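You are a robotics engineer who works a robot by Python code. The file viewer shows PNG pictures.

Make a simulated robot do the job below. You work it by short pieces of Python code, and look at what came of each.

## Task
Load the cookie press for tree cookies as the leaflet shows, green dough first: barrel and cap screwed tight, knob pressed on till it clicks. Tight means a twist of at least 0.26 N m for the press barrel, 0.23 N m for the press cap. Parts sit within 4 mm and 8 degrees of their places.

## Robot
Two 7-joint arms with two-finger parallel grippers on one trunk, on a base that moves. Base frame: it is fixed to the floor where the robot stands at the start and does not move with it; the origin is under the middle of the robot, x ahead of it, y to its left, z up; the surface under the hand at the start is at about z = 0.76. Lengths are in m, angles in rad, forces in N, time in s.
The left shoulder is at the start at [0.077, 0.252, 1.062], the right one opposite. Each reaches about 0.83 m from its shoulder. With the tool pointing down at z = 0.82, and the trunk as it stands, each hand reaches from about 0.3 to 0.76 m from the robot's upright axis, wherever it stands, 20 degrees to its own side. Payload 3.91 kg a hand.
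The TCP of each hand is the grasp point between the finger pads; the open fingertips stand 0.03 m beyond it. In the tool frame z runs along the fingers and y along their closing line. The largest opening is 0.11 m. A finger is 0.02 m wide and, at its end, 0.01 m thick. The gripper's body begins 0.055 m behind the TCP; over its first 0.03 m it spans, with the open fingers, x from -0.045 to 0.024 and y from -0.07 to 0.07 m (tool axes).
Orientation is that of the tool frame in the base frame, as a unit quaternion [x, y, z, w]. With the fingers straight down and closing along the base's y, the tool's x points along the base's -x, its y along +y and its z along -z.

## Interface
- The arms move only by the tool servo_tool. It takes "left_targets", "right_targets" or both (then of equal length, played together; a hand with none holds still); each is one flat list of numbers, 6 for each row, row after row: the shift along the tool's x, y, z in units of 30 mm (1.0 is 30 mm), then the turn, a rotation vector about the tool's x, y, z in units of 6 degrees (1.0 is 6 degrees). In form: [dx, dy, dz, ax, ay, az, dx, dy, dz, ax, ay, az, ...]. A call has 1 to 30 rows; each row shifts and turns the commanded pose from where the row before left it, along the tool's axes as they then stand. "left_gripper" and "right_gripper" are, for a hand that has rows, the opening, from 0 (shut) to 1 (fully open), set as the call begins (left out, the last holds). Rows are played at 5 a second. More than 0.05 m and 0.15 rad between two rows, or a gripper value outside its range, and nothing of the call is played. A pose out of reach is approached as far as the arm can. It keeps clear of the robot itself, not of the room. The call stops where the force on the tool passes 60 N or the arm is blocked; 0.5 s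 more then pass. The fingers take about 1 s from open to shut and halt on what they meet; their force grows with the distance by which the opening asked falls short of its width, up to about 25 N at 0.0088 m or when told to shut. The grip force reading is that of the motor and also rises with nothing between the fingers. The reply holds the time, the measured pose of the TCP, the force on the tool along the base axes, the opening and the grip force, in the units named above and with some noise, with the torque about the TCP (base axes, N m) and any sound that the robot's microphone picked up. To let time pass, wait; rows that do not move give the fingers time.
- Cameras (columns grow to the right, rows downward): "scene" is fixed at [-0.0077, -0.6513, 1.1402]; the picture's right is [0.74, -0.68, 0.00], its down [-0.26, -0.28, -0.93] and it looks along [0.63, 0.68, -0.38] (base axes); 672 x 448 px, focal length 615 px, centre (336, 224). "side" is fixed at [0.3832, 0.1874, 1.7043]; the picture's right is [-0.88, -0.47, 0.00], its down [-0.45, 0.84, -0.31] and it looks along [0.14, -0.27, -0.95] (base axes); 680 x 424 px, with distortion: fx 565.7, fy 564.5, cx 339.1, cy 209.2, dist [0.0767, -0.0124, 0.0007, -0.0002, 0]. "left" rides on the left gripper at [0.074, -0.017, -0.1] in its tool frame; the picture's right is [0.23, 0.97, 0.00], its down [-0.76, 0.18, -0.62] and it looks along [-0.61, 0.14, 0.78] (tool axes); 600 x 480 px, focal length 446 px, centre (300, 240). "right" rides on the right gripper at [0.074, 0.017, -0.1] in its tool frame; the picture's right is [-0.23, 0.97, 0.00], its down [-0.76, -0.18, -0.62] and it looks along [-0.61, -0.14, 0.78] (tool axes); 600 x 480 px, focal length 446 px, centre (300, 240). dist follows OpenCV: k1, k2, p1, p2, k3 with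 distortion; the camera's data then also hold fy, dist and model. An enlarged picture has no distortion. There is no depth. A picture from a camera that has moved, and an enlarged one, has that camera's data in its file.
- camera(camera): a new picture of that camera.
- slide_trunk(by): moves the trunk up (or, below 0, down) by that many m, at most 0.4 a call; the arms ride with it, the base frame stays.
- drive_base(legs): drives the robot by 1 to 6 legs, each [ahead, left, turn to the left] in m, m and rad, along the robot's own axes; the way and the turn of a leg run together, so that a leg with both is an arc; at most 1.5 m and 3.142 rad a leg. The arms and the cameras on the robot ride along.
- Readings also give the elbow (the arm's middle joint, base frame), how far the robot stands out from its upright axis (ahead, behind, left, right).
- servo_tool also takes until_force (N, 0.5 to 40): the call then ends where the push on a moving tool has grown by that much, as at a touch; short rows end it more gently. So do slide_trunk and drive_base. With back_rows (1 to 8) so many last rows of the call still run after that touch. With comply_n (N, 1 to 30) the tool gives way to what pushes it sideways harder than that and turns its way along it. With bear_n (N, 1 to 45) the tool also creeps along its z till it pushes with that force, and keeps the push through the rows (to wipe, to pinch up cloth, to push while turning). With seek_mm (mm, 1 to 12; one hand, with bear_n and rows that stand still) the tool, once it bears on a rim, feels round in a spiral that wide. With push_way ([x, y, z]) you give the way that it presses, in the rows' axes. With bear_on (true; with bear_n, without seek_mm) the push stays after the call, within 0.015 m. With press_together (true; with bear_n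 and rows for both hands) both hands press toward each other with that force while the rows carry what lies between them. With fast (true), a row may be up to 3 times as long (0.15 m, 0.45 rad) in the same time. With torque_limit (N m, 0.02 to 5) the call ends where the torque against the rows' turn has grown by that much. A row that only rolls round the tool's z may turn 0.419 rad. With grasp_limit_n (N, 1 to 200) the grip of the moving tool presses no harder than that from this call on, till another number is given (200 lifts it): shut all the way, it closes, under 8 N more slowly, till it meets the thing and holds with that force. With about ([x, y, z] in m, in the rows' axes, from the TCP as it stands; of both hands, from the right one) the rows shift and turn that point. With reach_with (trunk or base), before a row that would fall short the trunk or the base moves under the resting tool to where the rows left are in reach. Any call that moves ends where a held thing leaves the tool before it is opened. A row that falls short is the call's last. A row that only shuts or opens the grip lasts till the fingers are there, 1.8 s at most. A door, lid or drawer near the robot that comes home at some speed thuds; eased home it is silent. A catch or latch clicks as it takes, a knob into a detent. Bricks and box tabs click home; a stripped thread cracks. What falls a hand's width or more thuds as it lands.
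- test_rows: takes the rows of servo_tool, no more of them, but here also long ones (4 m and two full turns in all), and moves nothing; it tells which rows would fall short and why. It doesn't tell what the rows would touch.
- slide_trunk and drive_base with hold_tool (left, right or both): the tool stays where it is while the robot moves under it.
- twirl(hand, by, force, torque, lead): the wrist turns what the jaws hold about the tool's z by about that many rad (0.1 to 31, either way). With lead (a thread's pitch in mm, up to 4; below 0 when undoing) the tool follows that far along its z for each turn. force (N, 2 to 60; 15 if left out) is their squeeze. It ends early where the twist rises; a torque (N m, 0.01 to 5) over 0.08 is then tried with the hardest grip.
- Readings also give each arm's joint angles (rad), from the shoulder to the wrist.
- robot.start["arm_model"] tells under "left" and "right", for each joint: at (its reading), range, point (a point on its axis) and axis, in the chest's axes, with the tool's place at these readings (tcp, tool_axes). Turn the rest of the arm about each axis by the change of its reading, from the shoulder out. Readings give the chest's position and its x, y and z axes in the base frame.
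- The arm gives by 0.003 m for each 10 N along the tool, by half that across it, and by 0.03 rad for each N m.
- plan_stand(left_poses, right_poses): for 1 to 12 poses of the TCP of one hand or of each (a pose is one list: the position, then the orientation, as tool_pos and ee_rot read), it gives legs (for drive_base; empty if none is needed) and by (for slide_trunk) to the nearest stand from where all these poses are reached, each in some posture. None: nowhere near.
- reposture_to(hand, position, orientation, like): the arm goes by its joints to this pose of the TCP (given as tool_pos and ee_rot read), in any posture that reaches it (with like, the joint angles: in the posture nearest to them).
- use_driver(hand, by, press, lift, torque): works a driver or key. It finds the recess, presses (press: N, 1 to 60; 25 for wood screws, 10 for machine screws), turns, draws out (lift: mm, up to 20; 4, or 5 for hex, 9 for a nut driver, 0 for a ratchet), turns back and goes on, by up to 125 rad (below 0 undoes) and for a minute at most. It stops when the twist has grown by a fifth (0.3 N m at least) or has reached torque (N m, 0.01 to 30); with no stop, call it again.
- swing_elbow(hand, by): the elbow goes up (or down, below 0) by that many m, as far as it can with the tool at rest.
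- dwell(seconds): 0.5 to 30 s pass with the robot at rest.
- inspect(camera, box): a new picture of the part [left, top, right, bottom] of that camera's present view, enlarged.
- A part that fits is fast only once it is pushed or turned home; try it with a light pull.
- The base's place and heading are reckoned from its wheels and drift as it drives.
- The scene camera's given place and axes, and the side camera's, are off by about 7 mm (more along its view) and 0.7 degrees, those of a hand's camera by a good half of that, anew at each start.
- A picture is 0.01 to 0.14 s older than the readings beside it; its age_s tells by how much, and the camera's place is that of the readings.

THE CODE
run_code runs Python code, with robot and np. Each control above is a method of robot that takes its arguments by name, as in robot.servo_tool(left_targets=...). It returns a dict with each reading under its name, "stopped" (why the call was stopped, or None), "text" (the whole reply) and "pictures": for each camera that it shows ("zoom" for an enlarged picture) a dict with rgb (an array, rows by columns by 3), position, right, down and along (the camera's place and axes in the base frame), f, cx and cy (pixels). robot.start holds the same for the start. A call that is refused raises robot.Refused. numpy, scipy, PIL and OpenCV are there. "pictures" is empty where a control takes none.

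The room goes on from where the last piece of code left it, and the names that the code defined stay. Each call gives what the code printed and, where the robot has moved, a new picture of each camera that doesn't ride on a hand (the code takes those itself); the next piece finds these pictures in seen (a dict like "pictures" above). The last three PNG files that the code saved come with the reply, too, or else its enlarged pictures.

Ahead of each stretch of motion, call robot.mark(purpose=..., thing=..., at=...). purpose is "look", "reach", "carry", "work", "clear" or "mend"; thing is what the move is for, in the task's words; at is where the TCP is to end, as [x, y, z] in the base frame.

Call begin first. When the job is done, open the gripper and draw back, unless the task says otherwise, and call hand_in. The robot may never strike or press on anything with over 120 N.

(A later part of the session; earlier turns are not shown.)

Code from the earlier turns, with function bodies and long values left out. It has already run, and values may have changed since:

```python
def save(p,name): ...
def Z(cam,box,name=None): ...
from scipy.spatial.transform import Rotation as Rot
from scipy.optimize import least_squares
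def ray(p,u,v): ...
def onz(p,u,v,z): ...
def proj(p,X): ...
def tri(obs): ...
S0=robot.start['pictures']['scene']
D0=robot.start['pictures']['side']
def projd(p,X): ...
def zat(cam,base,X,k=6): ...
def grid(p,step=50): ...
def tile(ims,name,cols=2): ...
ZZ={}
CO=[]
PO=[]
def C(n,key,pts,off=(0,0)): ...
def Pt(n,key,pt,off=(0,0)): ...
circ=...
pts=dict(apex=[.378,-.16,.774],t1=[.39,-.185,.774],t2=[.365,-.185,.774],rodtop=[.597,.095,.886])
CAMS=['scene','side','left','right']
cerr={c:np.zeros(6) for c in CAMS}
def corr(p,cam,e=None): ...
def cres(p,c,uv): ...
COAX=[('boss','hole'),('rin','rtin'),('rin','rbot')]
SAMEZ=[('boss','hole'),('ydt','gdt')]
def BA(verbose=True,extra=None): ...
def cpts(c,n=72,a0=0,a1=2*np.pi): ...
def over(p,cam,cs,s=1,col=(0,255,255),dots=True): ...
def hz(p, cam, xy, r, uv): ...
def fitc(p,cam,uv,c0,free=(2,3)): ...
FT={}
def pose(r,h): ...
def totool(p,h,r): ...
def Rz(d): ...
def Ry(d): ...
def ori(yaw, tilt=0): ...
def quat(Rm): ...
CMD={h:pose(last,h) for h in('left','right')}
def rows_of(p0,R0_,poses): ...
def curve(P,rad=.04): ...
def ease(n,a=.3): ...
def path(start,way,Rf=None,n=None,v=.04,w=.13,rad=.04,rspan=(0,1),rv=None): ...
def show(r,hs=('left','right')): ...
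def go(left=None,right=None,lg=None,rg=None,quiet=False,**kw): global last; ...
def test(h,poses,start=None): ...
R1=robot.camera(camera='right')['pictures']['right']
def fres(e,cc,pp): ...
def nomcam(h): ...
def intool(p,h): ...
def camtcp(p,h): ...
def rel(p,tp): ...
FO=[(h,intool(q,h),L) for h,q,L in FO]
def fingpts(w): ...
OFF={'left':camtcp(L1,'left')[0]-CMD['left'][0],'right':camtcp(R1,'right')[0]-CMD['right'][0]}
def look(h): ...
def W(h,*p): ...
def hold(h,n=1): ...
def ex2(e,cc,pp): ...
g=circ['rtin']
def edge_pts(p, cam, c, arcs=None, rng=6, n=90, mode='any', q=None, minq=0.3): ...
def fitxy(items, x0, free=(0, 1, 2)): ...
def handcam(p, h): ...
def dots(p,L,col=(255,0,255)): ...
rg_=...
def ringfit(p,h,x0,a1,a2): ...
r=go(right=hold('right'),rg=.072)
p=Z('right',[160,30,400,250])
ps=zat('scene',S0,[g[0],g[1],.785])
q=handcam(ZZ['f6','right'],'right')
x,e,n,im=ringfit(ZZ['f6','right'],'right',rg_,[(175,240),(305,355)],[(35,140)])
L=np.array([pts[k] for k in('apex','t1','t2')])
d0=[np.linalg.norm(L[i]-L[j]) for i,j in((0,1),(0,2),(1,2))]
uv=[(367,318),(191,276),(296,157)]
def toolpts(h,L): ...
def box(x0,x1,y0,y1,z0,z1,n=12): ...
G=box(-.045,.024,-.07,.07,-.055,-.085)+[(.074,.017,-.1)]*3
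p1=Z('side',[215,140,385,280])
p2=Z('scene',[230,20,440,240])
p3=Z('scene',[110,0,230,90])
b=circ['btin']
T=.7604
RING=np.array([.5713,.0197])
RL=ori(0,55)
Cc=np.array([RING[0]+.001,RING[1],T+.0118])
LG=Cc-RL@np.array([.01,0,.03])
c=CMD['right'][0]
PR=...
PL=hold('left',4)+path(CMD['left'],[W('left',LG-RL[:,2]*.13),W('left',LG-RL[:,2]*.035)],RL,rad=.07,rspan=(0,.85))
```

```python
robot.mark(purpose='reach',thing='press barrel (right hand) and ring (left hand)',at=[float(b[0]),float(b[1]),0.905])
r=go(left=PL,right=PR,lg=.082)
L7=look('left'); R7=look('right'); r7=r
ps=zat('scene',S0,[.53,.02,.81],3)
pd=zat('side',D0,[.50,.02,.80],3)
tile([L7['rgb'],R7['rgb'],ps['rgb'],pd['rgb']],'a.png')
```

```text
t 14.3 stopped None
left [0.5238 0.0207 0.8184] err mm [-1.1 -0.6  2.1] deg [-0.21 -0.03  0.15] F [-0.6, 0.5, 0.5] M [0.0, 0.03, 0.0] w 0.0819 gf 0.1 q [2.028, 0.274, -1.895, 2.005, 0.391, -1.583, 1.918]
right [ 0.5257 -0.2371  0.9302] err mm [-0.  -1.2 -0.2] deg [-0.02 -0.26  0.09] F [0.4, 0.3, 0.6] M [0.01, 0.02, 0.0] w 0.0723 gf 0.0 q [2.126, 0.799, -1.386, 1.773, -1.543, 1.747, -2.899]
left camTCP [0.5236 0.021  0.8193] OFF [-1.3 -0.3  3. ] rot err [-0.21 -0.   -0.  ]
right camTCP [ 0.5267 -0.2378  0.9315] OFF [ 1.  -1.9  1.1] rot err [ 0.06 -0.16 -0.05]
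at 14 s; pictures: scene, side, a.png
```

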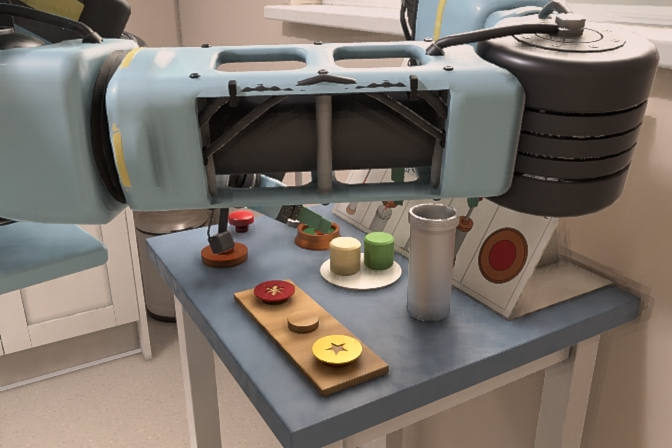

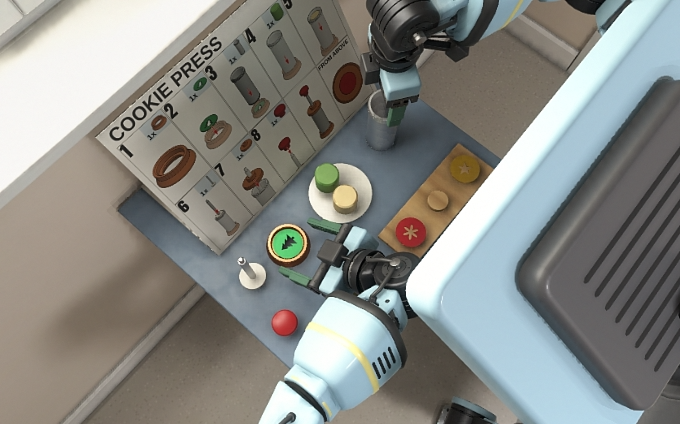

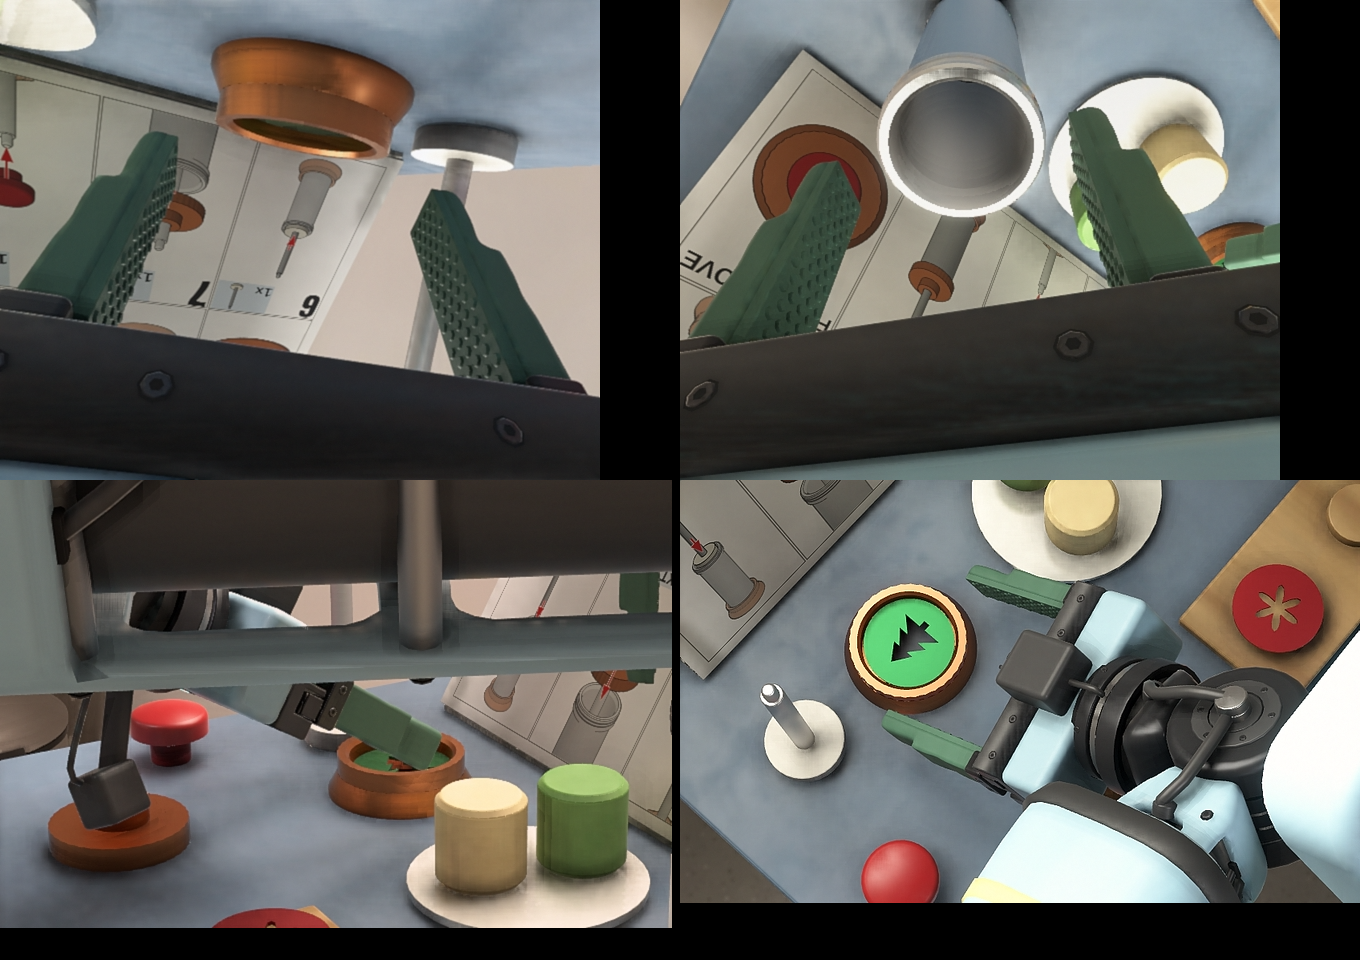

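```python
ZZ['r7','left']=Z('left',[195,10,435,202]); ZZ['r7','side']=zat('side',D0,[.558,.02,.785],5); ZZ['b7','right']=Z('right',[175,35,405,225]); ZZ['r7','scene']=zat('scene',S0,[.558,.02,.785],6)
FT['l3']=Z('left',[100,115,220,211]); FT['l4']=Z('left',[385,175,505,271])
tile([ZZ['r7','left']['rgb'],ZZ['r7','side']['rgb'],ZZ['b7','right']['rgb'],ZZ['r7','scene']['rgb']],'a.png')
tile([FT['l3']['rgb'],FT['l4']['rgb']],'b.png')
```

```text
at 14 s; pictures: a.png, b.png
```

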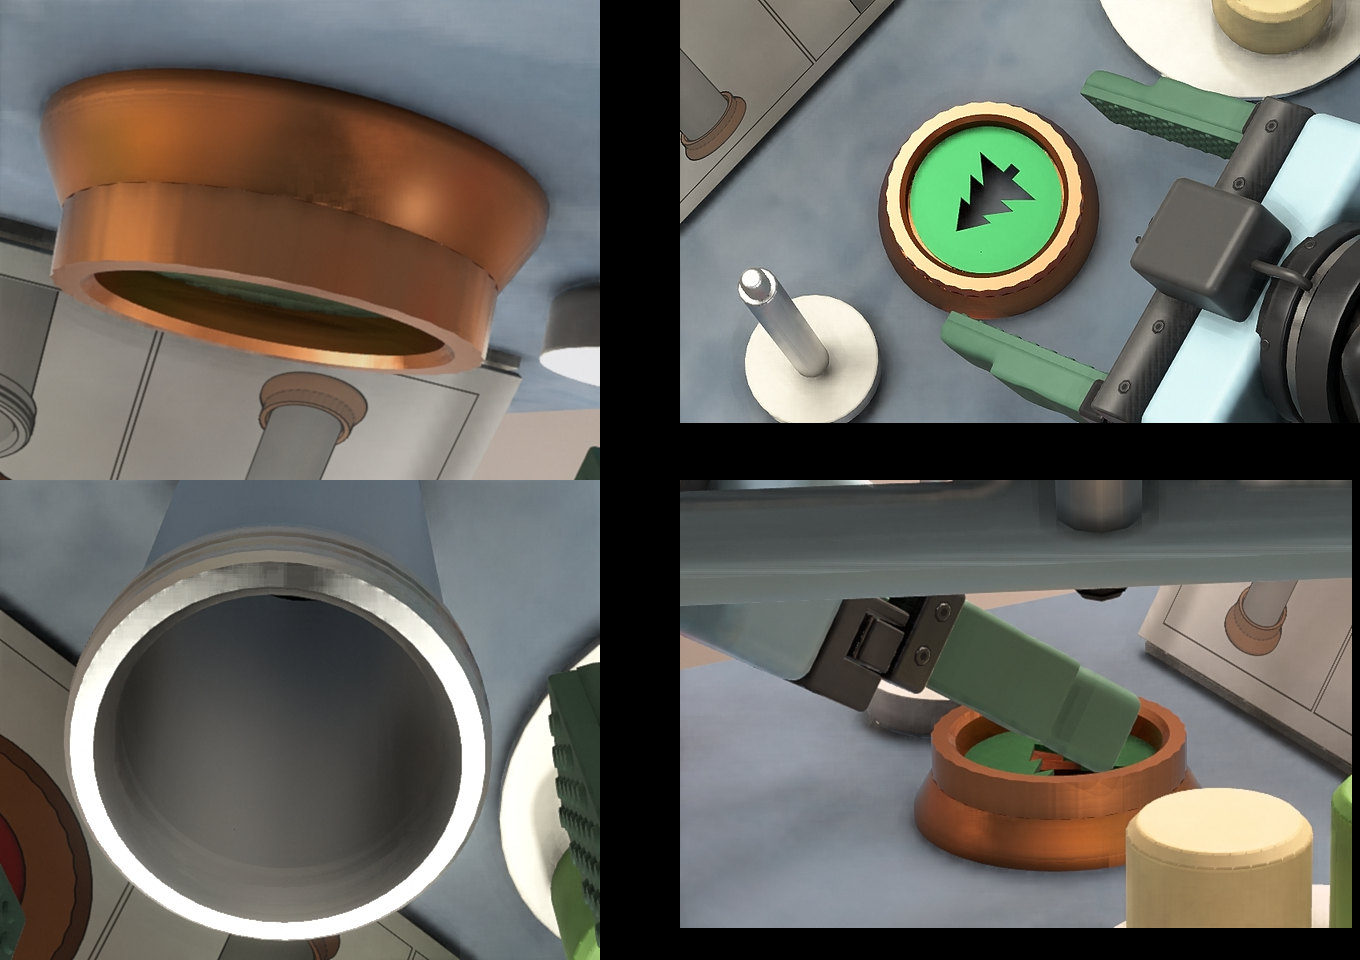

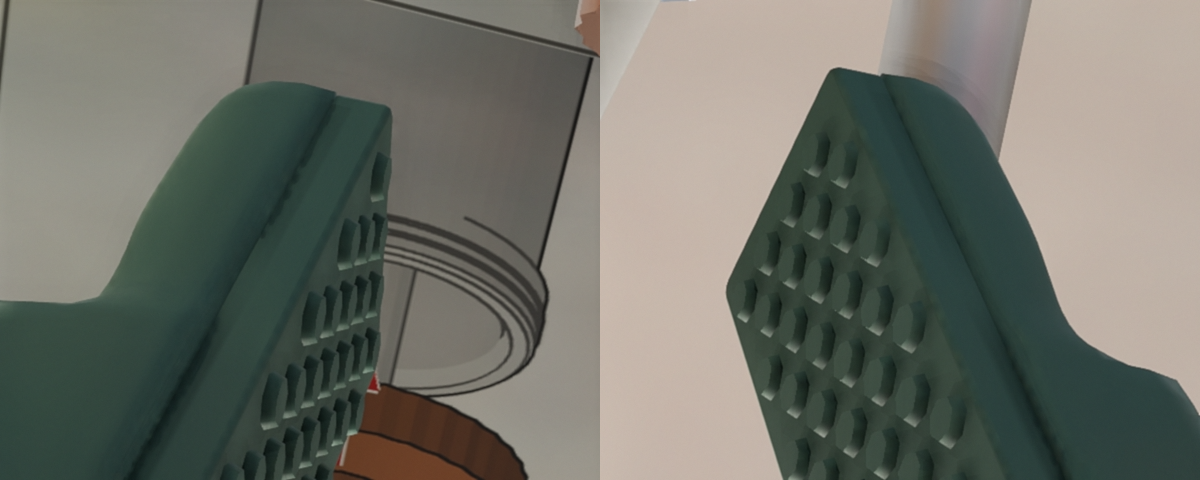

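```python
def pid(cam,p): return (cam,)+tuple(np.round(p['position'],4)) if cam in('left','right') else None
perr={}
def corrp(p,cam,e=None,pe=None):
    q=corr(p,cam,e); k=pid(cam,p)
    if k is not None:
        d=(perr.get(k,np.zeros(6)) if pe is None else pe[k]); t,_=camtcp(p,cam); Q=Rot.from_rotvec(d[3:]).as_matrix()
        q['position']=t+d[:3]+Q@(q['position']-t)
        for a in('right','down','along'): q[a]=Q@q[a]
    return q
def tcpp(p,cam,pe=None):
    k=pid(cam,p); d=(perr.get(k,np.zeros(6)) if pe is None else pe[k]); t,Rm=camtcp(p,cam); return t+d[:3],Rot.from_rotvec(d[3:]).as_matrix()@Rm
FS2=[('scene',ZZ['f1','scene'],'right',R1,[(1,.034,158,231),(1,-.034,526,248)])]
TIES=[('disc3','disc',[3])]
def BA2(show_=()):
    cn=list(circ);pn=list(pts)
    ks=sorted({pid(c,p) for _,c,p,_ in CO+PO if pid(c,p)}|{pid(h,p) for _,_,h,p,_ in FS2})
    x0=np.concatenate([cerr[c] for c in CAMS]+[circ[n] for n in cn]+[pts[n] for n in pn]+[perr.get(k,np.zeros(6)) for k in ks])
    def un(x):
        e={c:x[6*i:6*i+6] for i,c in enumerate(CAMS)};k=24
        cc={n:x[k+4*i:k+4*i+4] for i,n in enumerate(cn)};k+=4*len(cn)
        pp={n:x[k+3*i:k+3*i+3] for i,n in enumerate(pn)};k+=3*len(pn)
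        return e,cc,pp,{n:x[k+6*i:k+6*i+6] for i,n in enumerate(ks)}
    def F(x,parts=False):
        e,cc,pp,pe=un(x);R=[];cache={}
        def cq(p,cam):
            if id(p) not in cache: cache[id(p)]=corrp(p,cam,e[cam],pe)
            return cache[id(p)]
        for n,cam,p,uv in CO: R.append(cres(cq(p,cam),cc[n],uv)*np.sqrt(6/max(6,len(uv))))
        for n,cam,p,uv in PO: R.append(proj(cq(p,cam),pp[n])-uv)
        a,z,dw=pp['fing']
        for cam,p,h,hp,L in FS2:
            t,Rm=tcpp(hp,h,pe); R.append(np.concatenate([(proj(cq(p,cam),t+Rm@[sx*a,y+np.sign(y)*dw,z])-[u,v])/1.5 for sx,y,u,v in L]))
        for h,q,L in FO:
            q=corr(q,h,e[h]); R.append(np.concatenate([(proj(q,[sx*a,y+np.sign(y)*dw,z])-[u,v])/2 for sx,y,u,v in L]))
        if parts: return R
        R.append([(a-.01)/.002,(z-.03)/.0007,dw/.001])
        for c in CAMS:
            s=1 if c in('scene','side') else .65
            R.append(e[c]/(s*np.array([.006,.006,.008,.008,.008,.008])))
        for k in ks: R.append(pe[k]/np.array([.0008]*3+[.0015]*3))
        for a_,b_ in COAX: R.append((cc[a_][:2]-cc[b_][:2])/1e-4)
        for a_,b_ in SAMEZ: R.append([(cc[a_][2]-cc[b_][2])/1e-4])
        for a_,b_,ix in TIES: R.append((cc[a_][ix]-cc[b_][ix])/5e-5)
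        R.append((pp['rodtop'][:2]-cc['pltop'][:2])/2e-4)
        R.append([(pp[k][2]-cc['disc'][2])/1e-4 for k in('apex','t1','t2')]+[(pp[k][2]-cc['disc3'][2])/1e-4 for k in('apex3','t13','t23')])
        return np.concatenate(R)
    s=least_squares(F,x0,x_scale=1e-3,loss='soft_l1',f_scale=1.5,max_nfev=15)
    e,cc,pp,pe=un(s.x); cerr.update(e);circ.update(cc);pts.update(pp);perr.update(pe)
    for c in CAMS: print(c,np.round(e[c][:3]*1e3,1),np.round(np.degrees(e[c][3:]),2))
    for n in show_: print(n,cc[n] if n in cc else pp[n])
    for k in ks: print(np.array(k[1:]),k[0],np.round(pe[k][:3]*1e3,1),np.round(np.degrees(pe[k][3:]),2))
    for o,r in zip(CO+PO+FS2+FO,F(s.x,True)):
        if np.abs(r).max()>2.2: print('  res',o[0],o[1] if isinstance(o[1],str) else '',np.round(r,1)[:8])
for n in('rbot','rtin'): circ[n+'2']=circ[n].copy(); TIES.append((n+'2',n,[2,3]))
circ['rtop2']=np.r_[circ['rtin'][:3],.0328]; COAX+=[('rbot2','rtin2'),('rtop2','rtin2')]; SAMEZ.append(('rtop2','rtin2'))
C('rbot2',('r7','side'),[(879,213),(1099,211),(988,319)],(680,0)); C('rtin2',('r7','side'),[(901,199),(1070,199),(986,114),(986,279)],(680,0))
C('rbot2',('r7','scene'),[(915,816),(1050,870),(960,855)],(680,480)); C('rtop2',('r7','scene'),[(932,735),(1187,734),(1060,782)],(680,480))
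C('rbot2',('r7','left'),[(170,68),(300,84),(450,133)]); C('rtop2',('r7','left'),[(52,273),(483,364),(250,358),(280,274)])
C('btin',('b7','right'),[(93,747),(463,752),(278,587),(282,923)],(0,480))
FO+=[('left',intool(FT['l3'],'left'),[(1,-.041,391,108)]),('left',intool(FT['l4'],'left'),[(1,.041,233,67),(-1,.041,125,292)])]
FS2.append(('side',ZZ['r7','side'],'left',L7,[(-1,-.041,401,92),(-1,.041,270,311)]))
import time; t0=time.time()
BA2(['rbot2','rtin2','rtop2','btin','ydt','gdt','pltop','rodtop','boss','fing']); print(time.time()-t0)
print('left',tcpp(L7,'left')[0],'right',tcpp(R7,'right')[0])
```

```text
scene [ 3.1 -1.1  2.3] [ 0.4  -0.3   0.27]
side [-1.7 -8.3 -3.6] [-0.45  0.18 -0.61]
left [-0.9 -3.8  0.1] [ 0.34 -0.11  0.23]
right [7.9 2.  4.5] [-0.21 -0.08 -0.49]
rbot2 [0.57   0.0195 0.7609 0.0381]
rtin2 [0.57   0.0195 0.7822 0.0286]
rtop2 [0.57   0.0196 0.7822 0.0329]
btin [ 0.5264 -0.2366  0.89    0.025 ]
ydt [ 0.5207 -0.0934  0.8081  0.0187]
gdt [ 0.567  -0.1125  0.8081  0.0186]
pltop [0.5937 0.0948 0.7716 0.0224]
rodtop [0.5937 0.0948 0.8963]
boss [0.4272 0.0641 0.7848 0.0147]
fing [0.0097 0.0301 0.0007]
[0.3451 0.2038 1.1333] left [0.8 0.2 0.3] [-0.01 -0.05  0.03]
[0.3994 0.0037 0.8163] left [ 0.4 -0.1 -0.3] [-0.05  0.08 -0.01]
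[ 0.2752 -0.0952  1.1848] right [ 0.   0.1 -0. ] [-0.02 -0.04  0.  ]
[ 0.3151 -0.2086  0.9353] right [-0.1  0.1  0.6] [0.   0.02 0.  ]
[ 0.46   -0.2744  1.0313] right [-0.5 -0.  -0.6] [-0.  0.  0.]
[ 0.5047 -0.016   0.9261] right [-0.7 -0.1 -0.2] [-0.02  0.01  0.01]
  res rbot2 left [ 2.5 -0.4 -4.4]
  res rtop2 left [-0.6  0.2  3.4  3.9]
26.999940395355225
left [0.5241 0.0209 0.819 ] right [ 0.5262 -0.2378  0.9309]
at 14 s; pictures: none, as the robot has not moved
```

```python
T=circ['rbot'][2]; RING=circ['rtin2'][:2].copy()
LG=np.array([RING[0]+.001,RING[1],T+.0120])-RL@np.array([.01,0,.03])
dl=LG-tcpp(L7,'left')[0]; dr=np.r_[circ['btin'][:2],circ['btin'][2]+.015]-tcpp(R7,'right')[0]; print(dl,dr)
r=go(left=path(CMD['left'],[CMD['left'][0]+dl],n=4),right=path(CMD['right'],[CMD['right'][0]+dr],n=4))
L8=look('left'); R8=look('right')
p=Z('right',[150,55,420,290]); q=handcam(p,'right')
x=np.r_[CMD['right'][0][:2],CMD['right'][0][2]-.015]
for rng in (14,6,3):
    e1=edge_pts(p,'right',[*x,.025],[(15,165),(200,235),(305,340)],q=q,rng=rng,mode=(1,1,1)); x,e,n=fitxy([(q,0,.025,e1)],x)
print('barrel rel',(x-CMD['right'][0])*1e3,e,n)
pd=zat('side',D0,[.565,.02,.785],5); ps=zat('scene',S0,[.565,.02,.785],6)
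tile([dots(p,[e1]),L8['rgb'],pd['rgb'],ps['rgb']],'a.png')
```

```text
[ 0.028  -0.0013 -0.0208] [ 0.0001  0.0013 -0.0259]
t 15.5 stopped None
left [0.5522 0.0184 0.7957] err mm [-0.8 -1.6  0.2] deg [-0.21 -0.03  0.15] F [-0.2, -0.3, 0.0] M [0.0, 0.01, -0.04] w 0.0819 gf 0.1 q [1.99, 0.264, -1.904, 1.885, 0.356, -1.489, 1.888]
right [ 0.5267 -0.2349  0.9043] err mm [ 0.8 -0.2 -0.2] deg [-0.07 -0.15  0.09] F [0.9, -0.3, 0.1] M [-0.01, -0.02, 0.03] w 0.0723 gf 0.1 q [2.082, 0.799, -1.401, 1.778, -1.581, 1.705, -2.899]
left camTCP [0.5524 0.0178 0.7971] OFF [-0.6 -2.1  1.6] rot err [-0.16 -0.08  0.14]
right camTCP [ 0.5253 -0.2361  0.9053] OFF [-0.5 -1.5  0.8] rot err [-0.05 -0.13 -0.13]
barrel rel [ -0.6983  -0.9059 -15.5722] 0.22 55
at 16 s; pictures: scene, side, a.png
```

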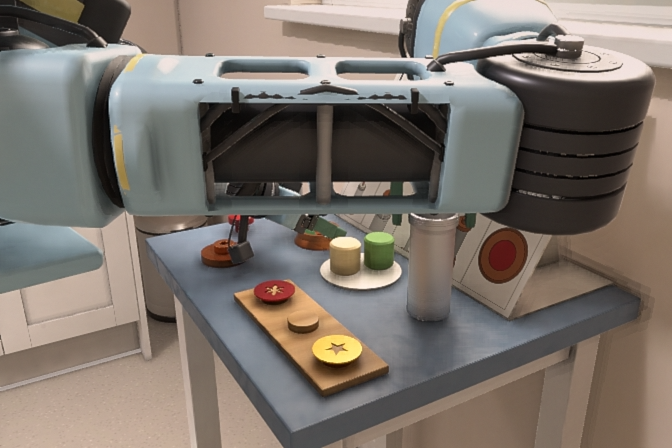

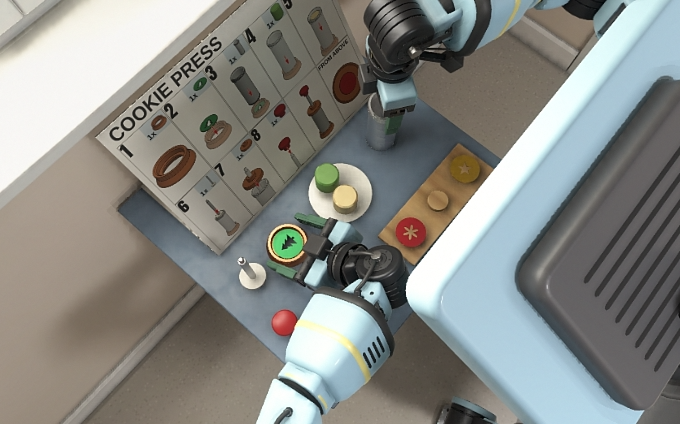

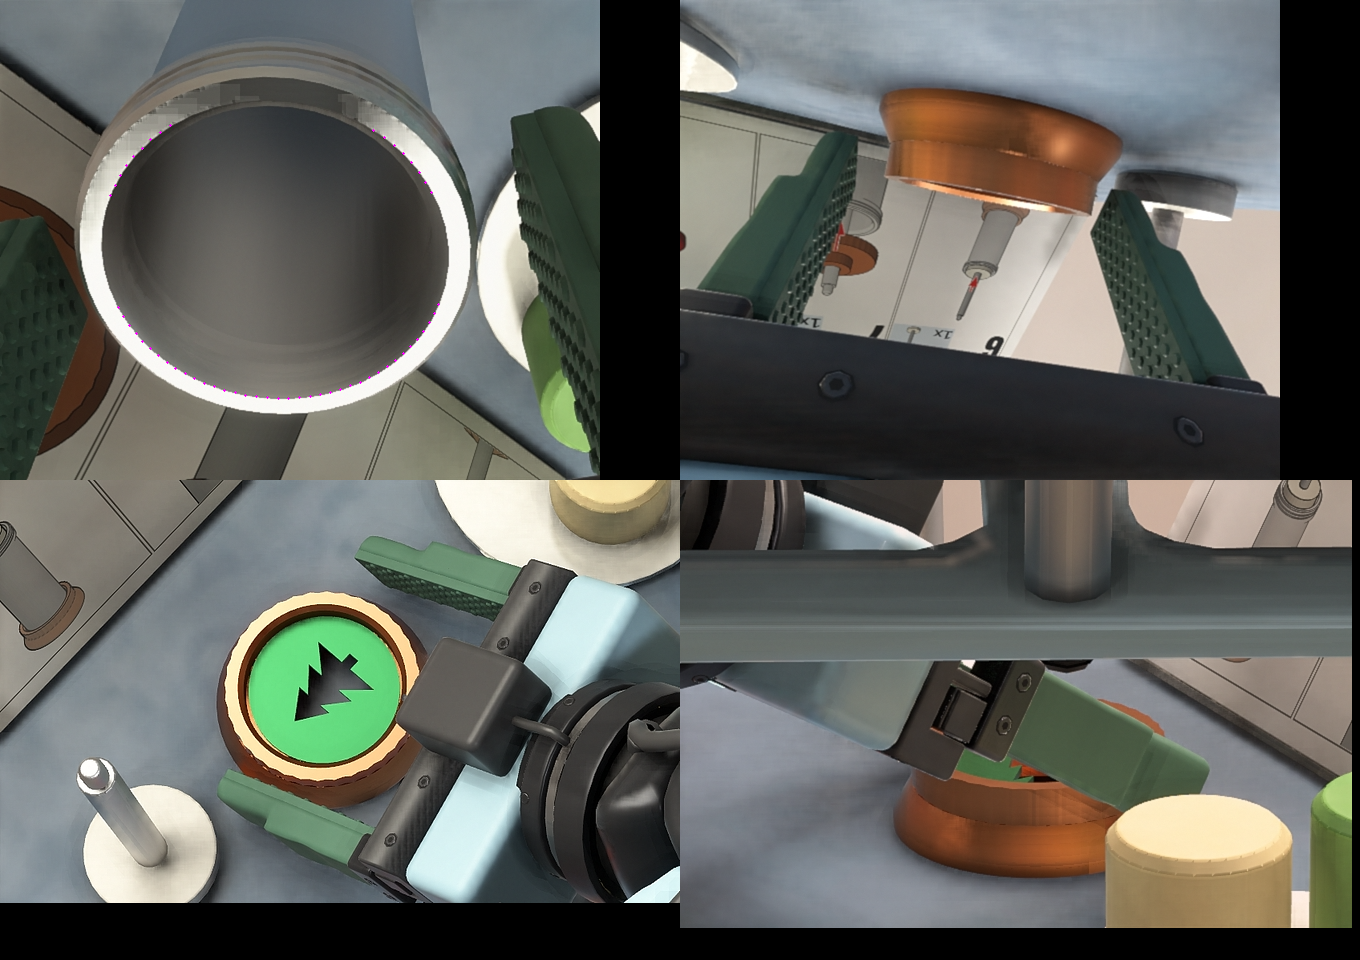

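```python
q=corr(pd,'side')
for uv in ((398,232),(445,158)): print([onz(q,*uv,z) for z in (.857,.867)])
r=go(left=[(CMD['left'][0]+[0,.0008,.0012],CMD['left'][1])]*3,right=[(CMD['right'][0]+[-.0006,-.0007,0],CMD['right'][1])]*3,lg=0,rg=0,grasp_limit_n=25)
L9=look('left'); R9=look('right')
p=Z('right',[150,55,420,290]); q=handcam(p,'right')
x=np.r_[CMD['right'][0][:2],CMD['right'][0][2]-.015]
for rng in (14,6,3):
    e1=edge_pts(p,'right',[*x,.025],[(15,165),(200,235),(305,340)],q=q,rng=rng,mode=(1,1,1)); x,e,n=fitxy([(q,0,.025,e1)],x)
print('barrel rel',(x-CMD['right'][0])*1e3,e,n); BREL=CMD['right'][1].T@(x-CMD['right'][0]); print(BREL)
pd=zat('side',D0,[.565,.02,.785],5); ps=zat('scene',S0,[.565,.02,.785],6)
tile([dots(p,[e1]),L9['rgb'],pd['rgb'],ps['rgb']],'a.png')
```

```text
[array([0.5306, 0.0288, 0.857 ]), array([0.5289, 0.0306, 0.867 ])]
[array([0.5295, 0.0012, 0.857 ]), array([0.5279, 0.0033, 0.867 ])]
t 16.6 stopped None
left [0.5532 0.0195 0.7965] err mm [ 0.2 -1.3 -0.2] deg [-0.15 -0.03  0.05] F [-0.3, -0.9, 0.4] M [0.04, -0.04, 0.04] w 0.0646 gf 24.9 q [1.991, 0.265, -1.902, 1.887, 0.358, -1.489, 1.885]
right [ 0.5263 -0.2353  0.9044] err mm [ 1.   0.1 -0.1] deg [-0.07 -0.15  0.09] F [0.6, 0.3, -0.4] M [0.01, 0.03, -0.02] w 0.0575 gf 24.6 q [2.082, 0.801, -1.401, 1.78, -1.581, 1.707, -2.899]
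left camTCP [0.5521 0.0188 0.7975] OFF [-0.9 -1.9  0.8] rot err [-0.06 -0.02  0.1 ]
right camTCP [ 0.525  -0.2365  0.9054] OFF [-0.3 -1.1  0.9] rot err [-0.03 -0.1  -0.12]
barrel rel [ -0.5525  -0.7848 -15.6091] 0.22 55
[ 0.0009 -0.0002  0.0156]
at 17 s; pictures: scene, side, a.png
```

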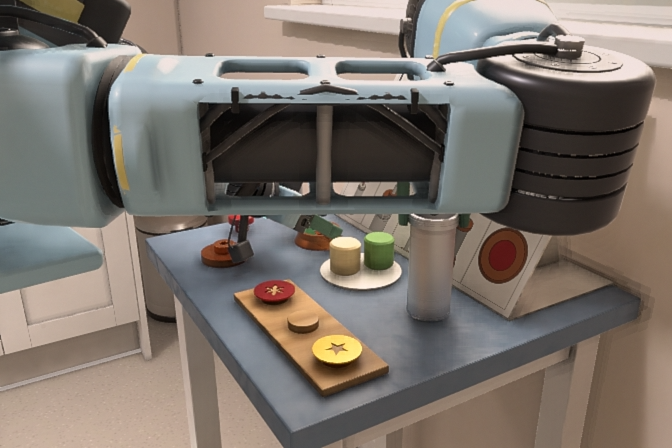

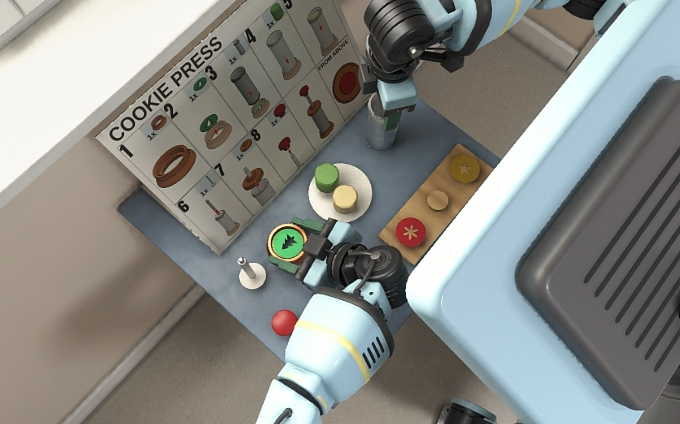

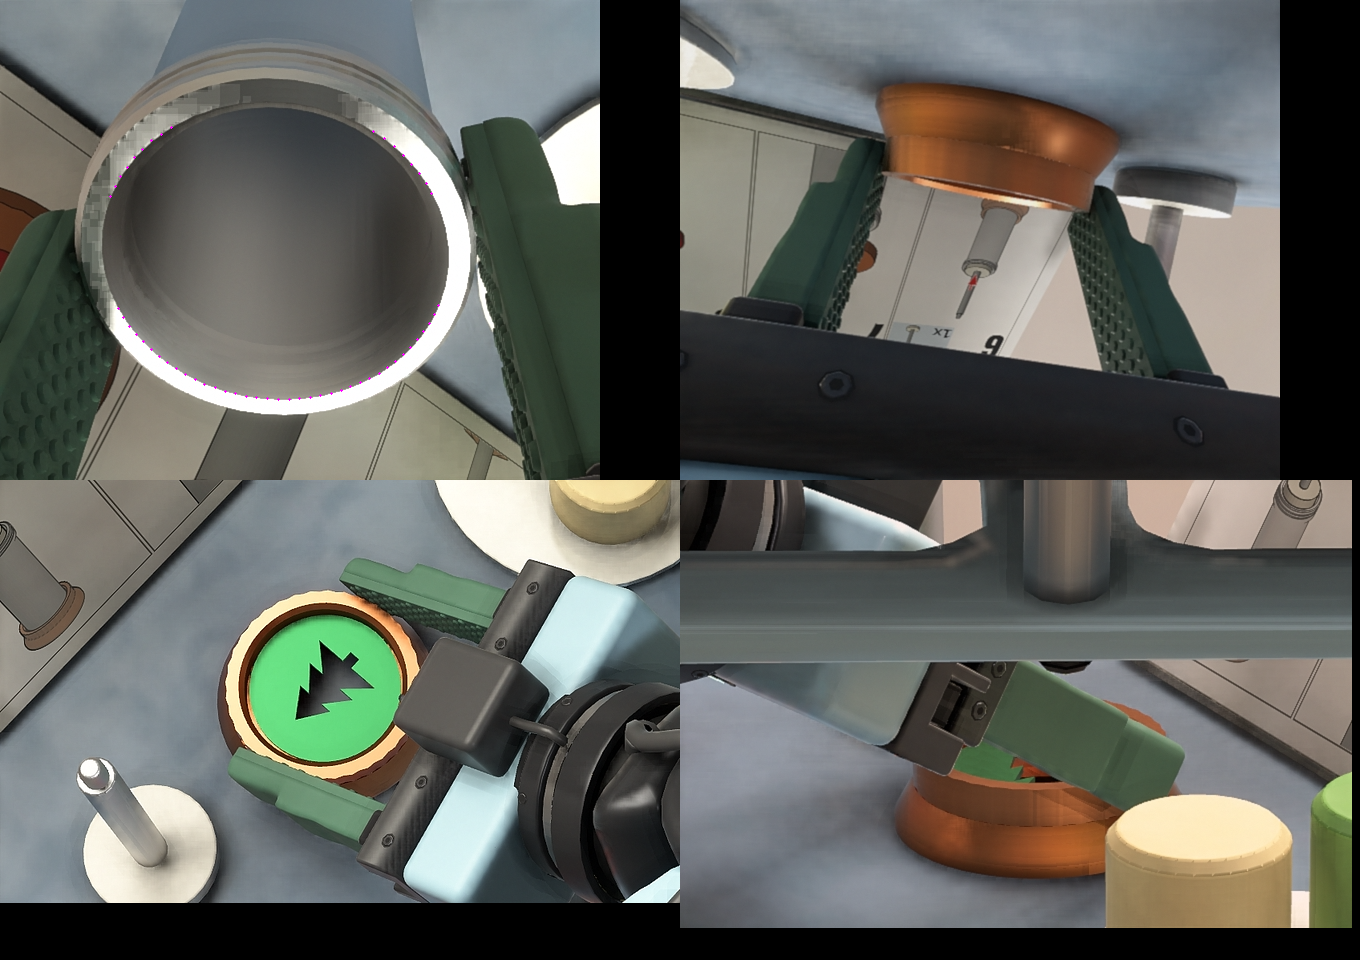

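```python
q=corr(pd,'side'); x=np.r_[RING,.7822]
for rng in (6,3):
    e1=edge_pts(pd,'side',[*x,.0286],[(60,300)],rng=rng,mode=(1,1,1)); x,e,n=fitxy([(q,0,.0286,e1)],x,(0,1))
print('ring now',x,e,n); RING=x[:2].copy()
OFF['right']=np.array([.0003,-.0006,.0006])
robot.mark(purpose='carry',thing='press barrel',at=[float(RING[0]),float(RING[1]),0.922])
c=CMD['right'][0]; bo=CMD['right'][1]@BREL; tgt=RING-bo[:2]
P=path(CMD['right'],[[c[0],c[1],.985],W('right',.575,-.09,.988),W('right',*tgt,.985),W('right',*tgt,.9355)],rad=.04,v=.035)
print(len(P)); t=robot.test_rows(right_targets=rows_of(*CMD['right'],P))['text']; print(t)
if t.startswith('every'):
    r=go(right=P)
    L10=look('left'); R10=look('right')
    ZZ['b10','left']=Z('left',[190,70,460,286]); ZZ['b10','scene']=zat('scene',S0,[.57,.02,.795],6); ZZ['b10','side']=zat('side',D0,[.57,.02,.795],6); ZZ['b10','right']=Z('right',[150,0,420,216])
    tile([ZZ['b10',c]['rgb'] for c in CAMS],'a.png')
```

```text
ring now [0.5703 0.0191 0.7822] 0.21 60
14
every row is in reach
t 19.7 stopped None
right [0.572  0.0201 0.9362] err mm [ 1.5 -0.4  1.3] deg [-0.07 -0.15 -0.16] F [-0.6, -0.5, -1.9] M [-0.01, -0.01, 0.01] w 0.0575 gf 25.5 q [2.208, 0.056, -1.473, 1.164, -1.546, 1.693, -2.759]
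left camTCP [0.5521 0.0188 0.7975] OFF [-0.9 -2.   0.8] rot err [-0.04 -0.02  0.12]
right camTCP [0.5716 0.0193 0.9362] OFF [ 1.1 -1.1  1.3] rot err [ 0.02 -0.02 -0.1 ]
at 20 s; pictures: scene, side, a.png
```

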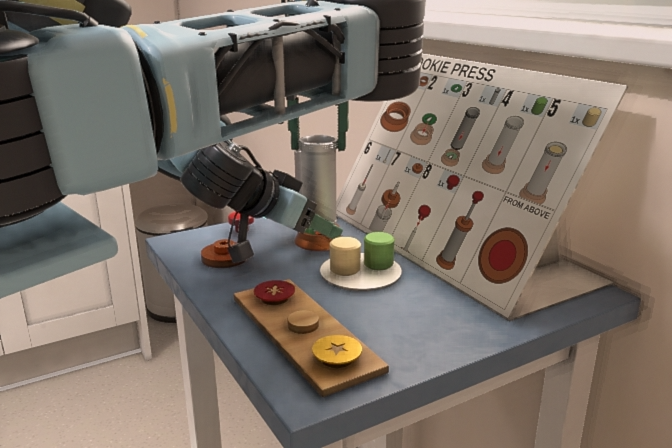

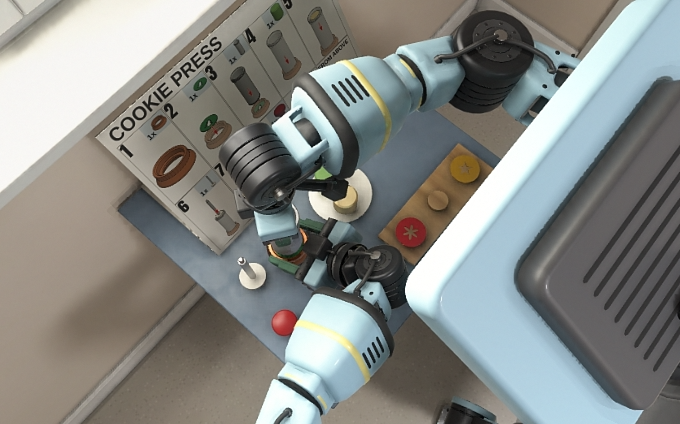

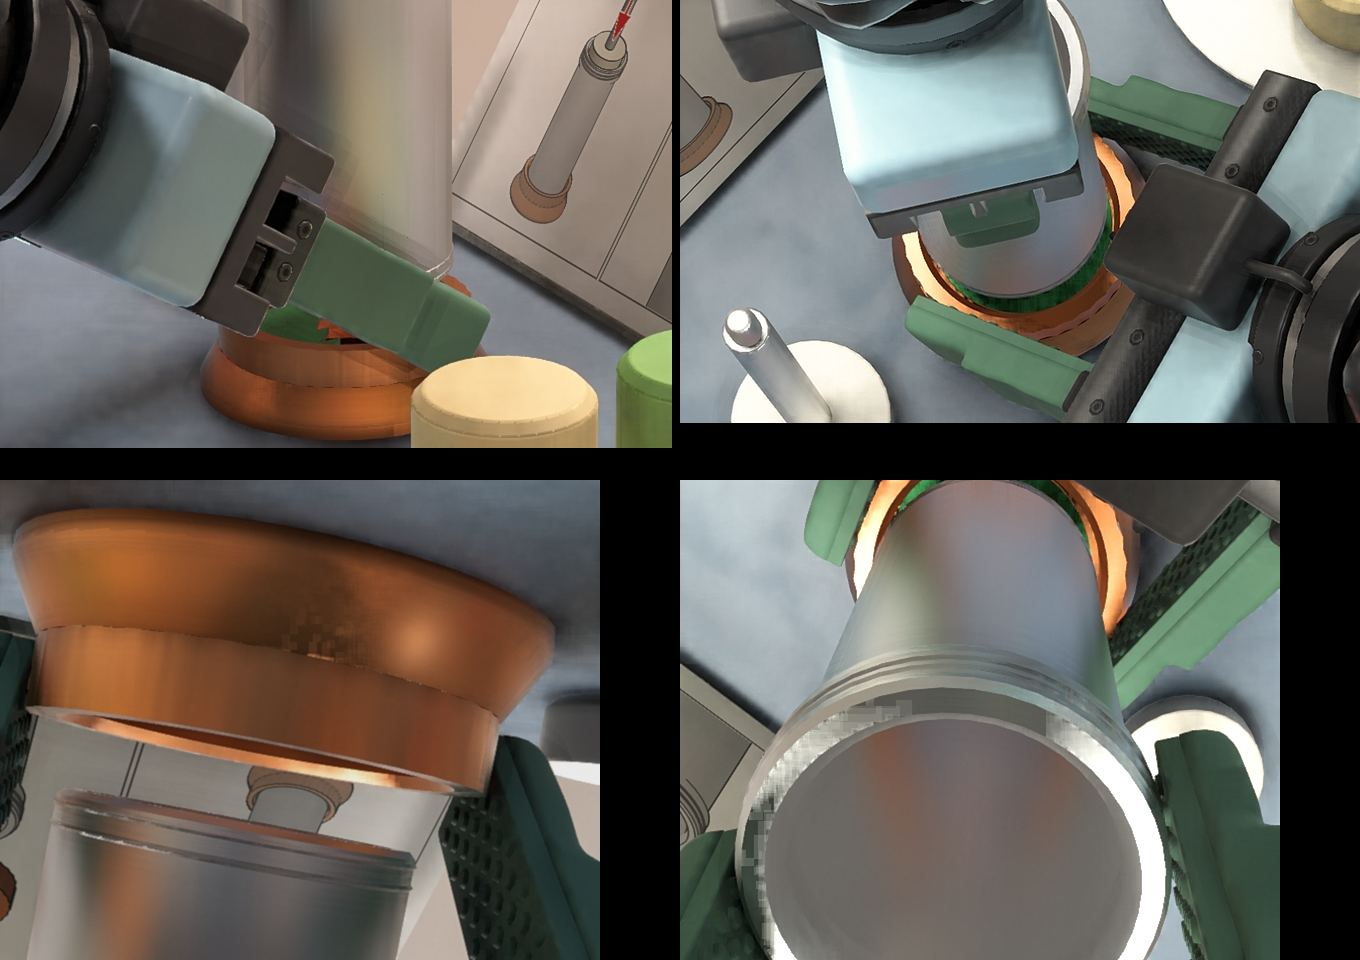

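```python
ql=corr(ZZ['b10','left'],'left'); qd=corr(ZZ['b10','side'],'side'); qs=corr(ZZ['b10','scene'],'scene')
def bearing(q,uv):
    d=ray(q,*uv); return np.arctan2(d[1],d[0])
def silh(q,a,b,xref):
    m=(bearing(q,a)+bearing(q,b))/2; h=abs(bearing(q,a)-bearing(q,b))/2; D=(xref-q['position'][0])/np.cos(m)
    return q['position'][1]+D*np.sin(m), D*np.sin(h)
print('ring top',silh(ql,(26,230),(488,313),.5703),'flange',silh(ql,(13,65),(555,152),.5703),'collar',silh(ql,(36,165),(498,240),.5703))
print('barrel',silh(ql,(54,325),(416,388),.5703),silh(ql,(30,470),(402,470),.5703))
p=ZZ['b10','side']; x=np.r_[RING,.7915]
for rng in (8,4):
    e1=edge_pts(p,'side',[*x,.0266],[(0,150)],rng=rng); x,e,n=fitxy([(qd,0,.0266,e1)],x,(0,1))
print('barrel side',x,e,n)
y=np.r_[RING,.7822]
e2=edge_pts(p,'side',[*y,.0286],[(50,175),(330,350)],rng=4,mode=(1,1,1)); y,e,n=fitxy([(qd,0,.0286,e2)],y,(0,1)); print('ring side',y,e,n)
tile([dots(p,[e1,e2]),over(ZZ['b10','scene'],'scene',[[*x,.0266],[*RING,T,.0382],[x[0],x[1],.85,.026]]),over(ZZ['b10','left'],'left',[[*x,.0266],[*RING,.7822,.0329]])],'a.png')
```

```text
ring top (np.float64(0.018943501190276154), np.float64(0.03288043995707059)) flange (np.float64(0.018501506905079904), np.float64(0.03780439652490518)) collar (np.float64(0.0185493061280634), np.float64(0.03267575202704223))
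barrel (np.float64(0.018073178434962655), np.float64(0.026076378658713976)) (np.float64(0.018336125695760742), np.float64(0.026092729805531217))
barrel side [0.5722 0.0182 0.7915] 0.2 30
ring side [0.5703 0.019  0.7822] 0.06 25
at 20 s; pictures: a.png
```

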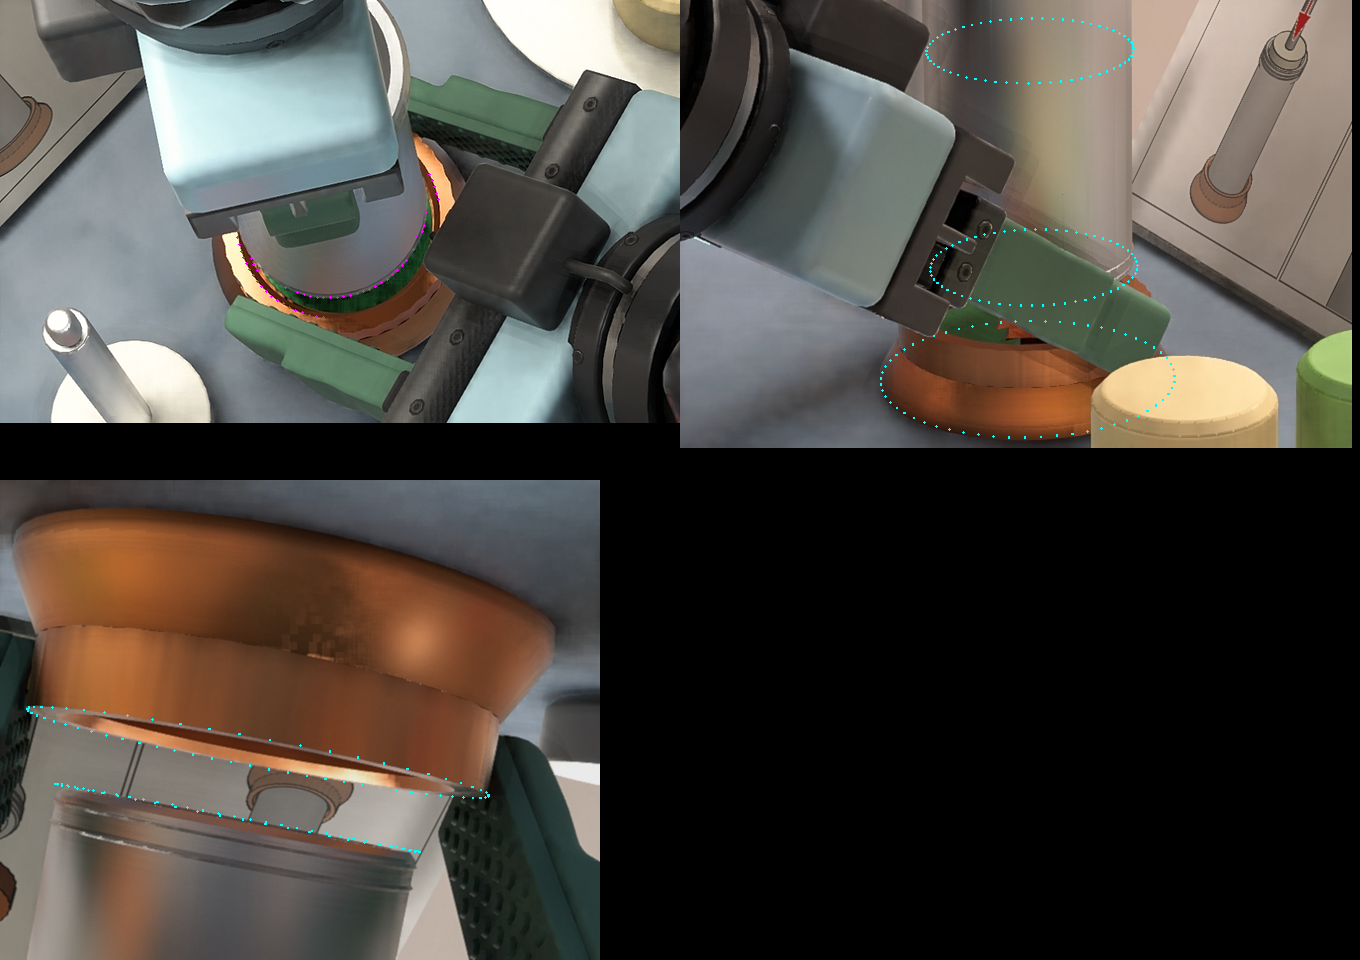

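```python
c,Rc=CMD['right']; c=c+[-.001,.0006,0]
P=[(c+[0,0,-z],Rc) for z in (.003,.006,.008,.010,.012,.014,.016,.018)]
r=go(right=P,until_force=5); show(r,['left']); print(r['text'][-400:])
L11=look('left'); R11=look('right')
pl=Z('left',[190,70,460,286]); ps=zat('scene',S0,[.57,.02,.84],3.5)
tile([pl['rgb'],ps['rgb']],'a.png')
```

```text
t 21.7 stopped stopped in row 7 (right hand): the force on the tool changed by as much as was asked; the commanded pose now lies on the row's line, as far along as the tool got
right [0.5706 0.0214 0.9249] err mm [1.1 0.3 8. ] deg [-0.07 -0.15  0.05] F [0.8, -0.1, 0.6] M [0.02, 0.0, 0.0] w 0.0575 gf 25.0 q [2.19, 0.059, -1.482, 1.18, -1.557, 1.677, -2.751]
t 21.7 stopped stopped in row 7 (right hand): the force on the tool changed by as much as was asked; the commanded pose now lies on the row's line, as far along as the tool got
left [0.5532 0.0196 0.7967] err mm [ 0.2 -1.2 -0. ] deg [-0.15 -0.03  0.05] F [0.0, -0.1, 1.3] M [0.01, 0.0, 0.02] w 0.0646 gf 25.2 q [1.993, 0.265, -1.902, 1.888, 0.36, -1.491, 1.885]
left (down, up): [-0.324, 0.191]
robot x, y, heading: [0.0006, -0.0025, 0.001]
stands out: [0.625, 0.312, 0.375, 0.315]
chest position: [0.0608, -0.0003, 1.0721]
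chest axes: [[0.8449, 0.0, -0.5349], [0.0, 1.0, 0.0], [0.5349, 0.0, 0.8449]]
stopped in row 7 (right hand): the force on the tool changed by as much as was asked; the commanded pose now lies on the row's line, as far along as the tool got
left camTCP [0.5521 0.019  0.7977] OFF [-0.9 -1.8  1. ] rot err [-0.07 -0.01  0.12]
right camTCP [0.5702 0.019  0.9248] OFF [ 0.7 -2.1  7.9] rot err [ 0.01 -0.06 -0.02]
at 22 s; pictures: scene, side, a.png
```

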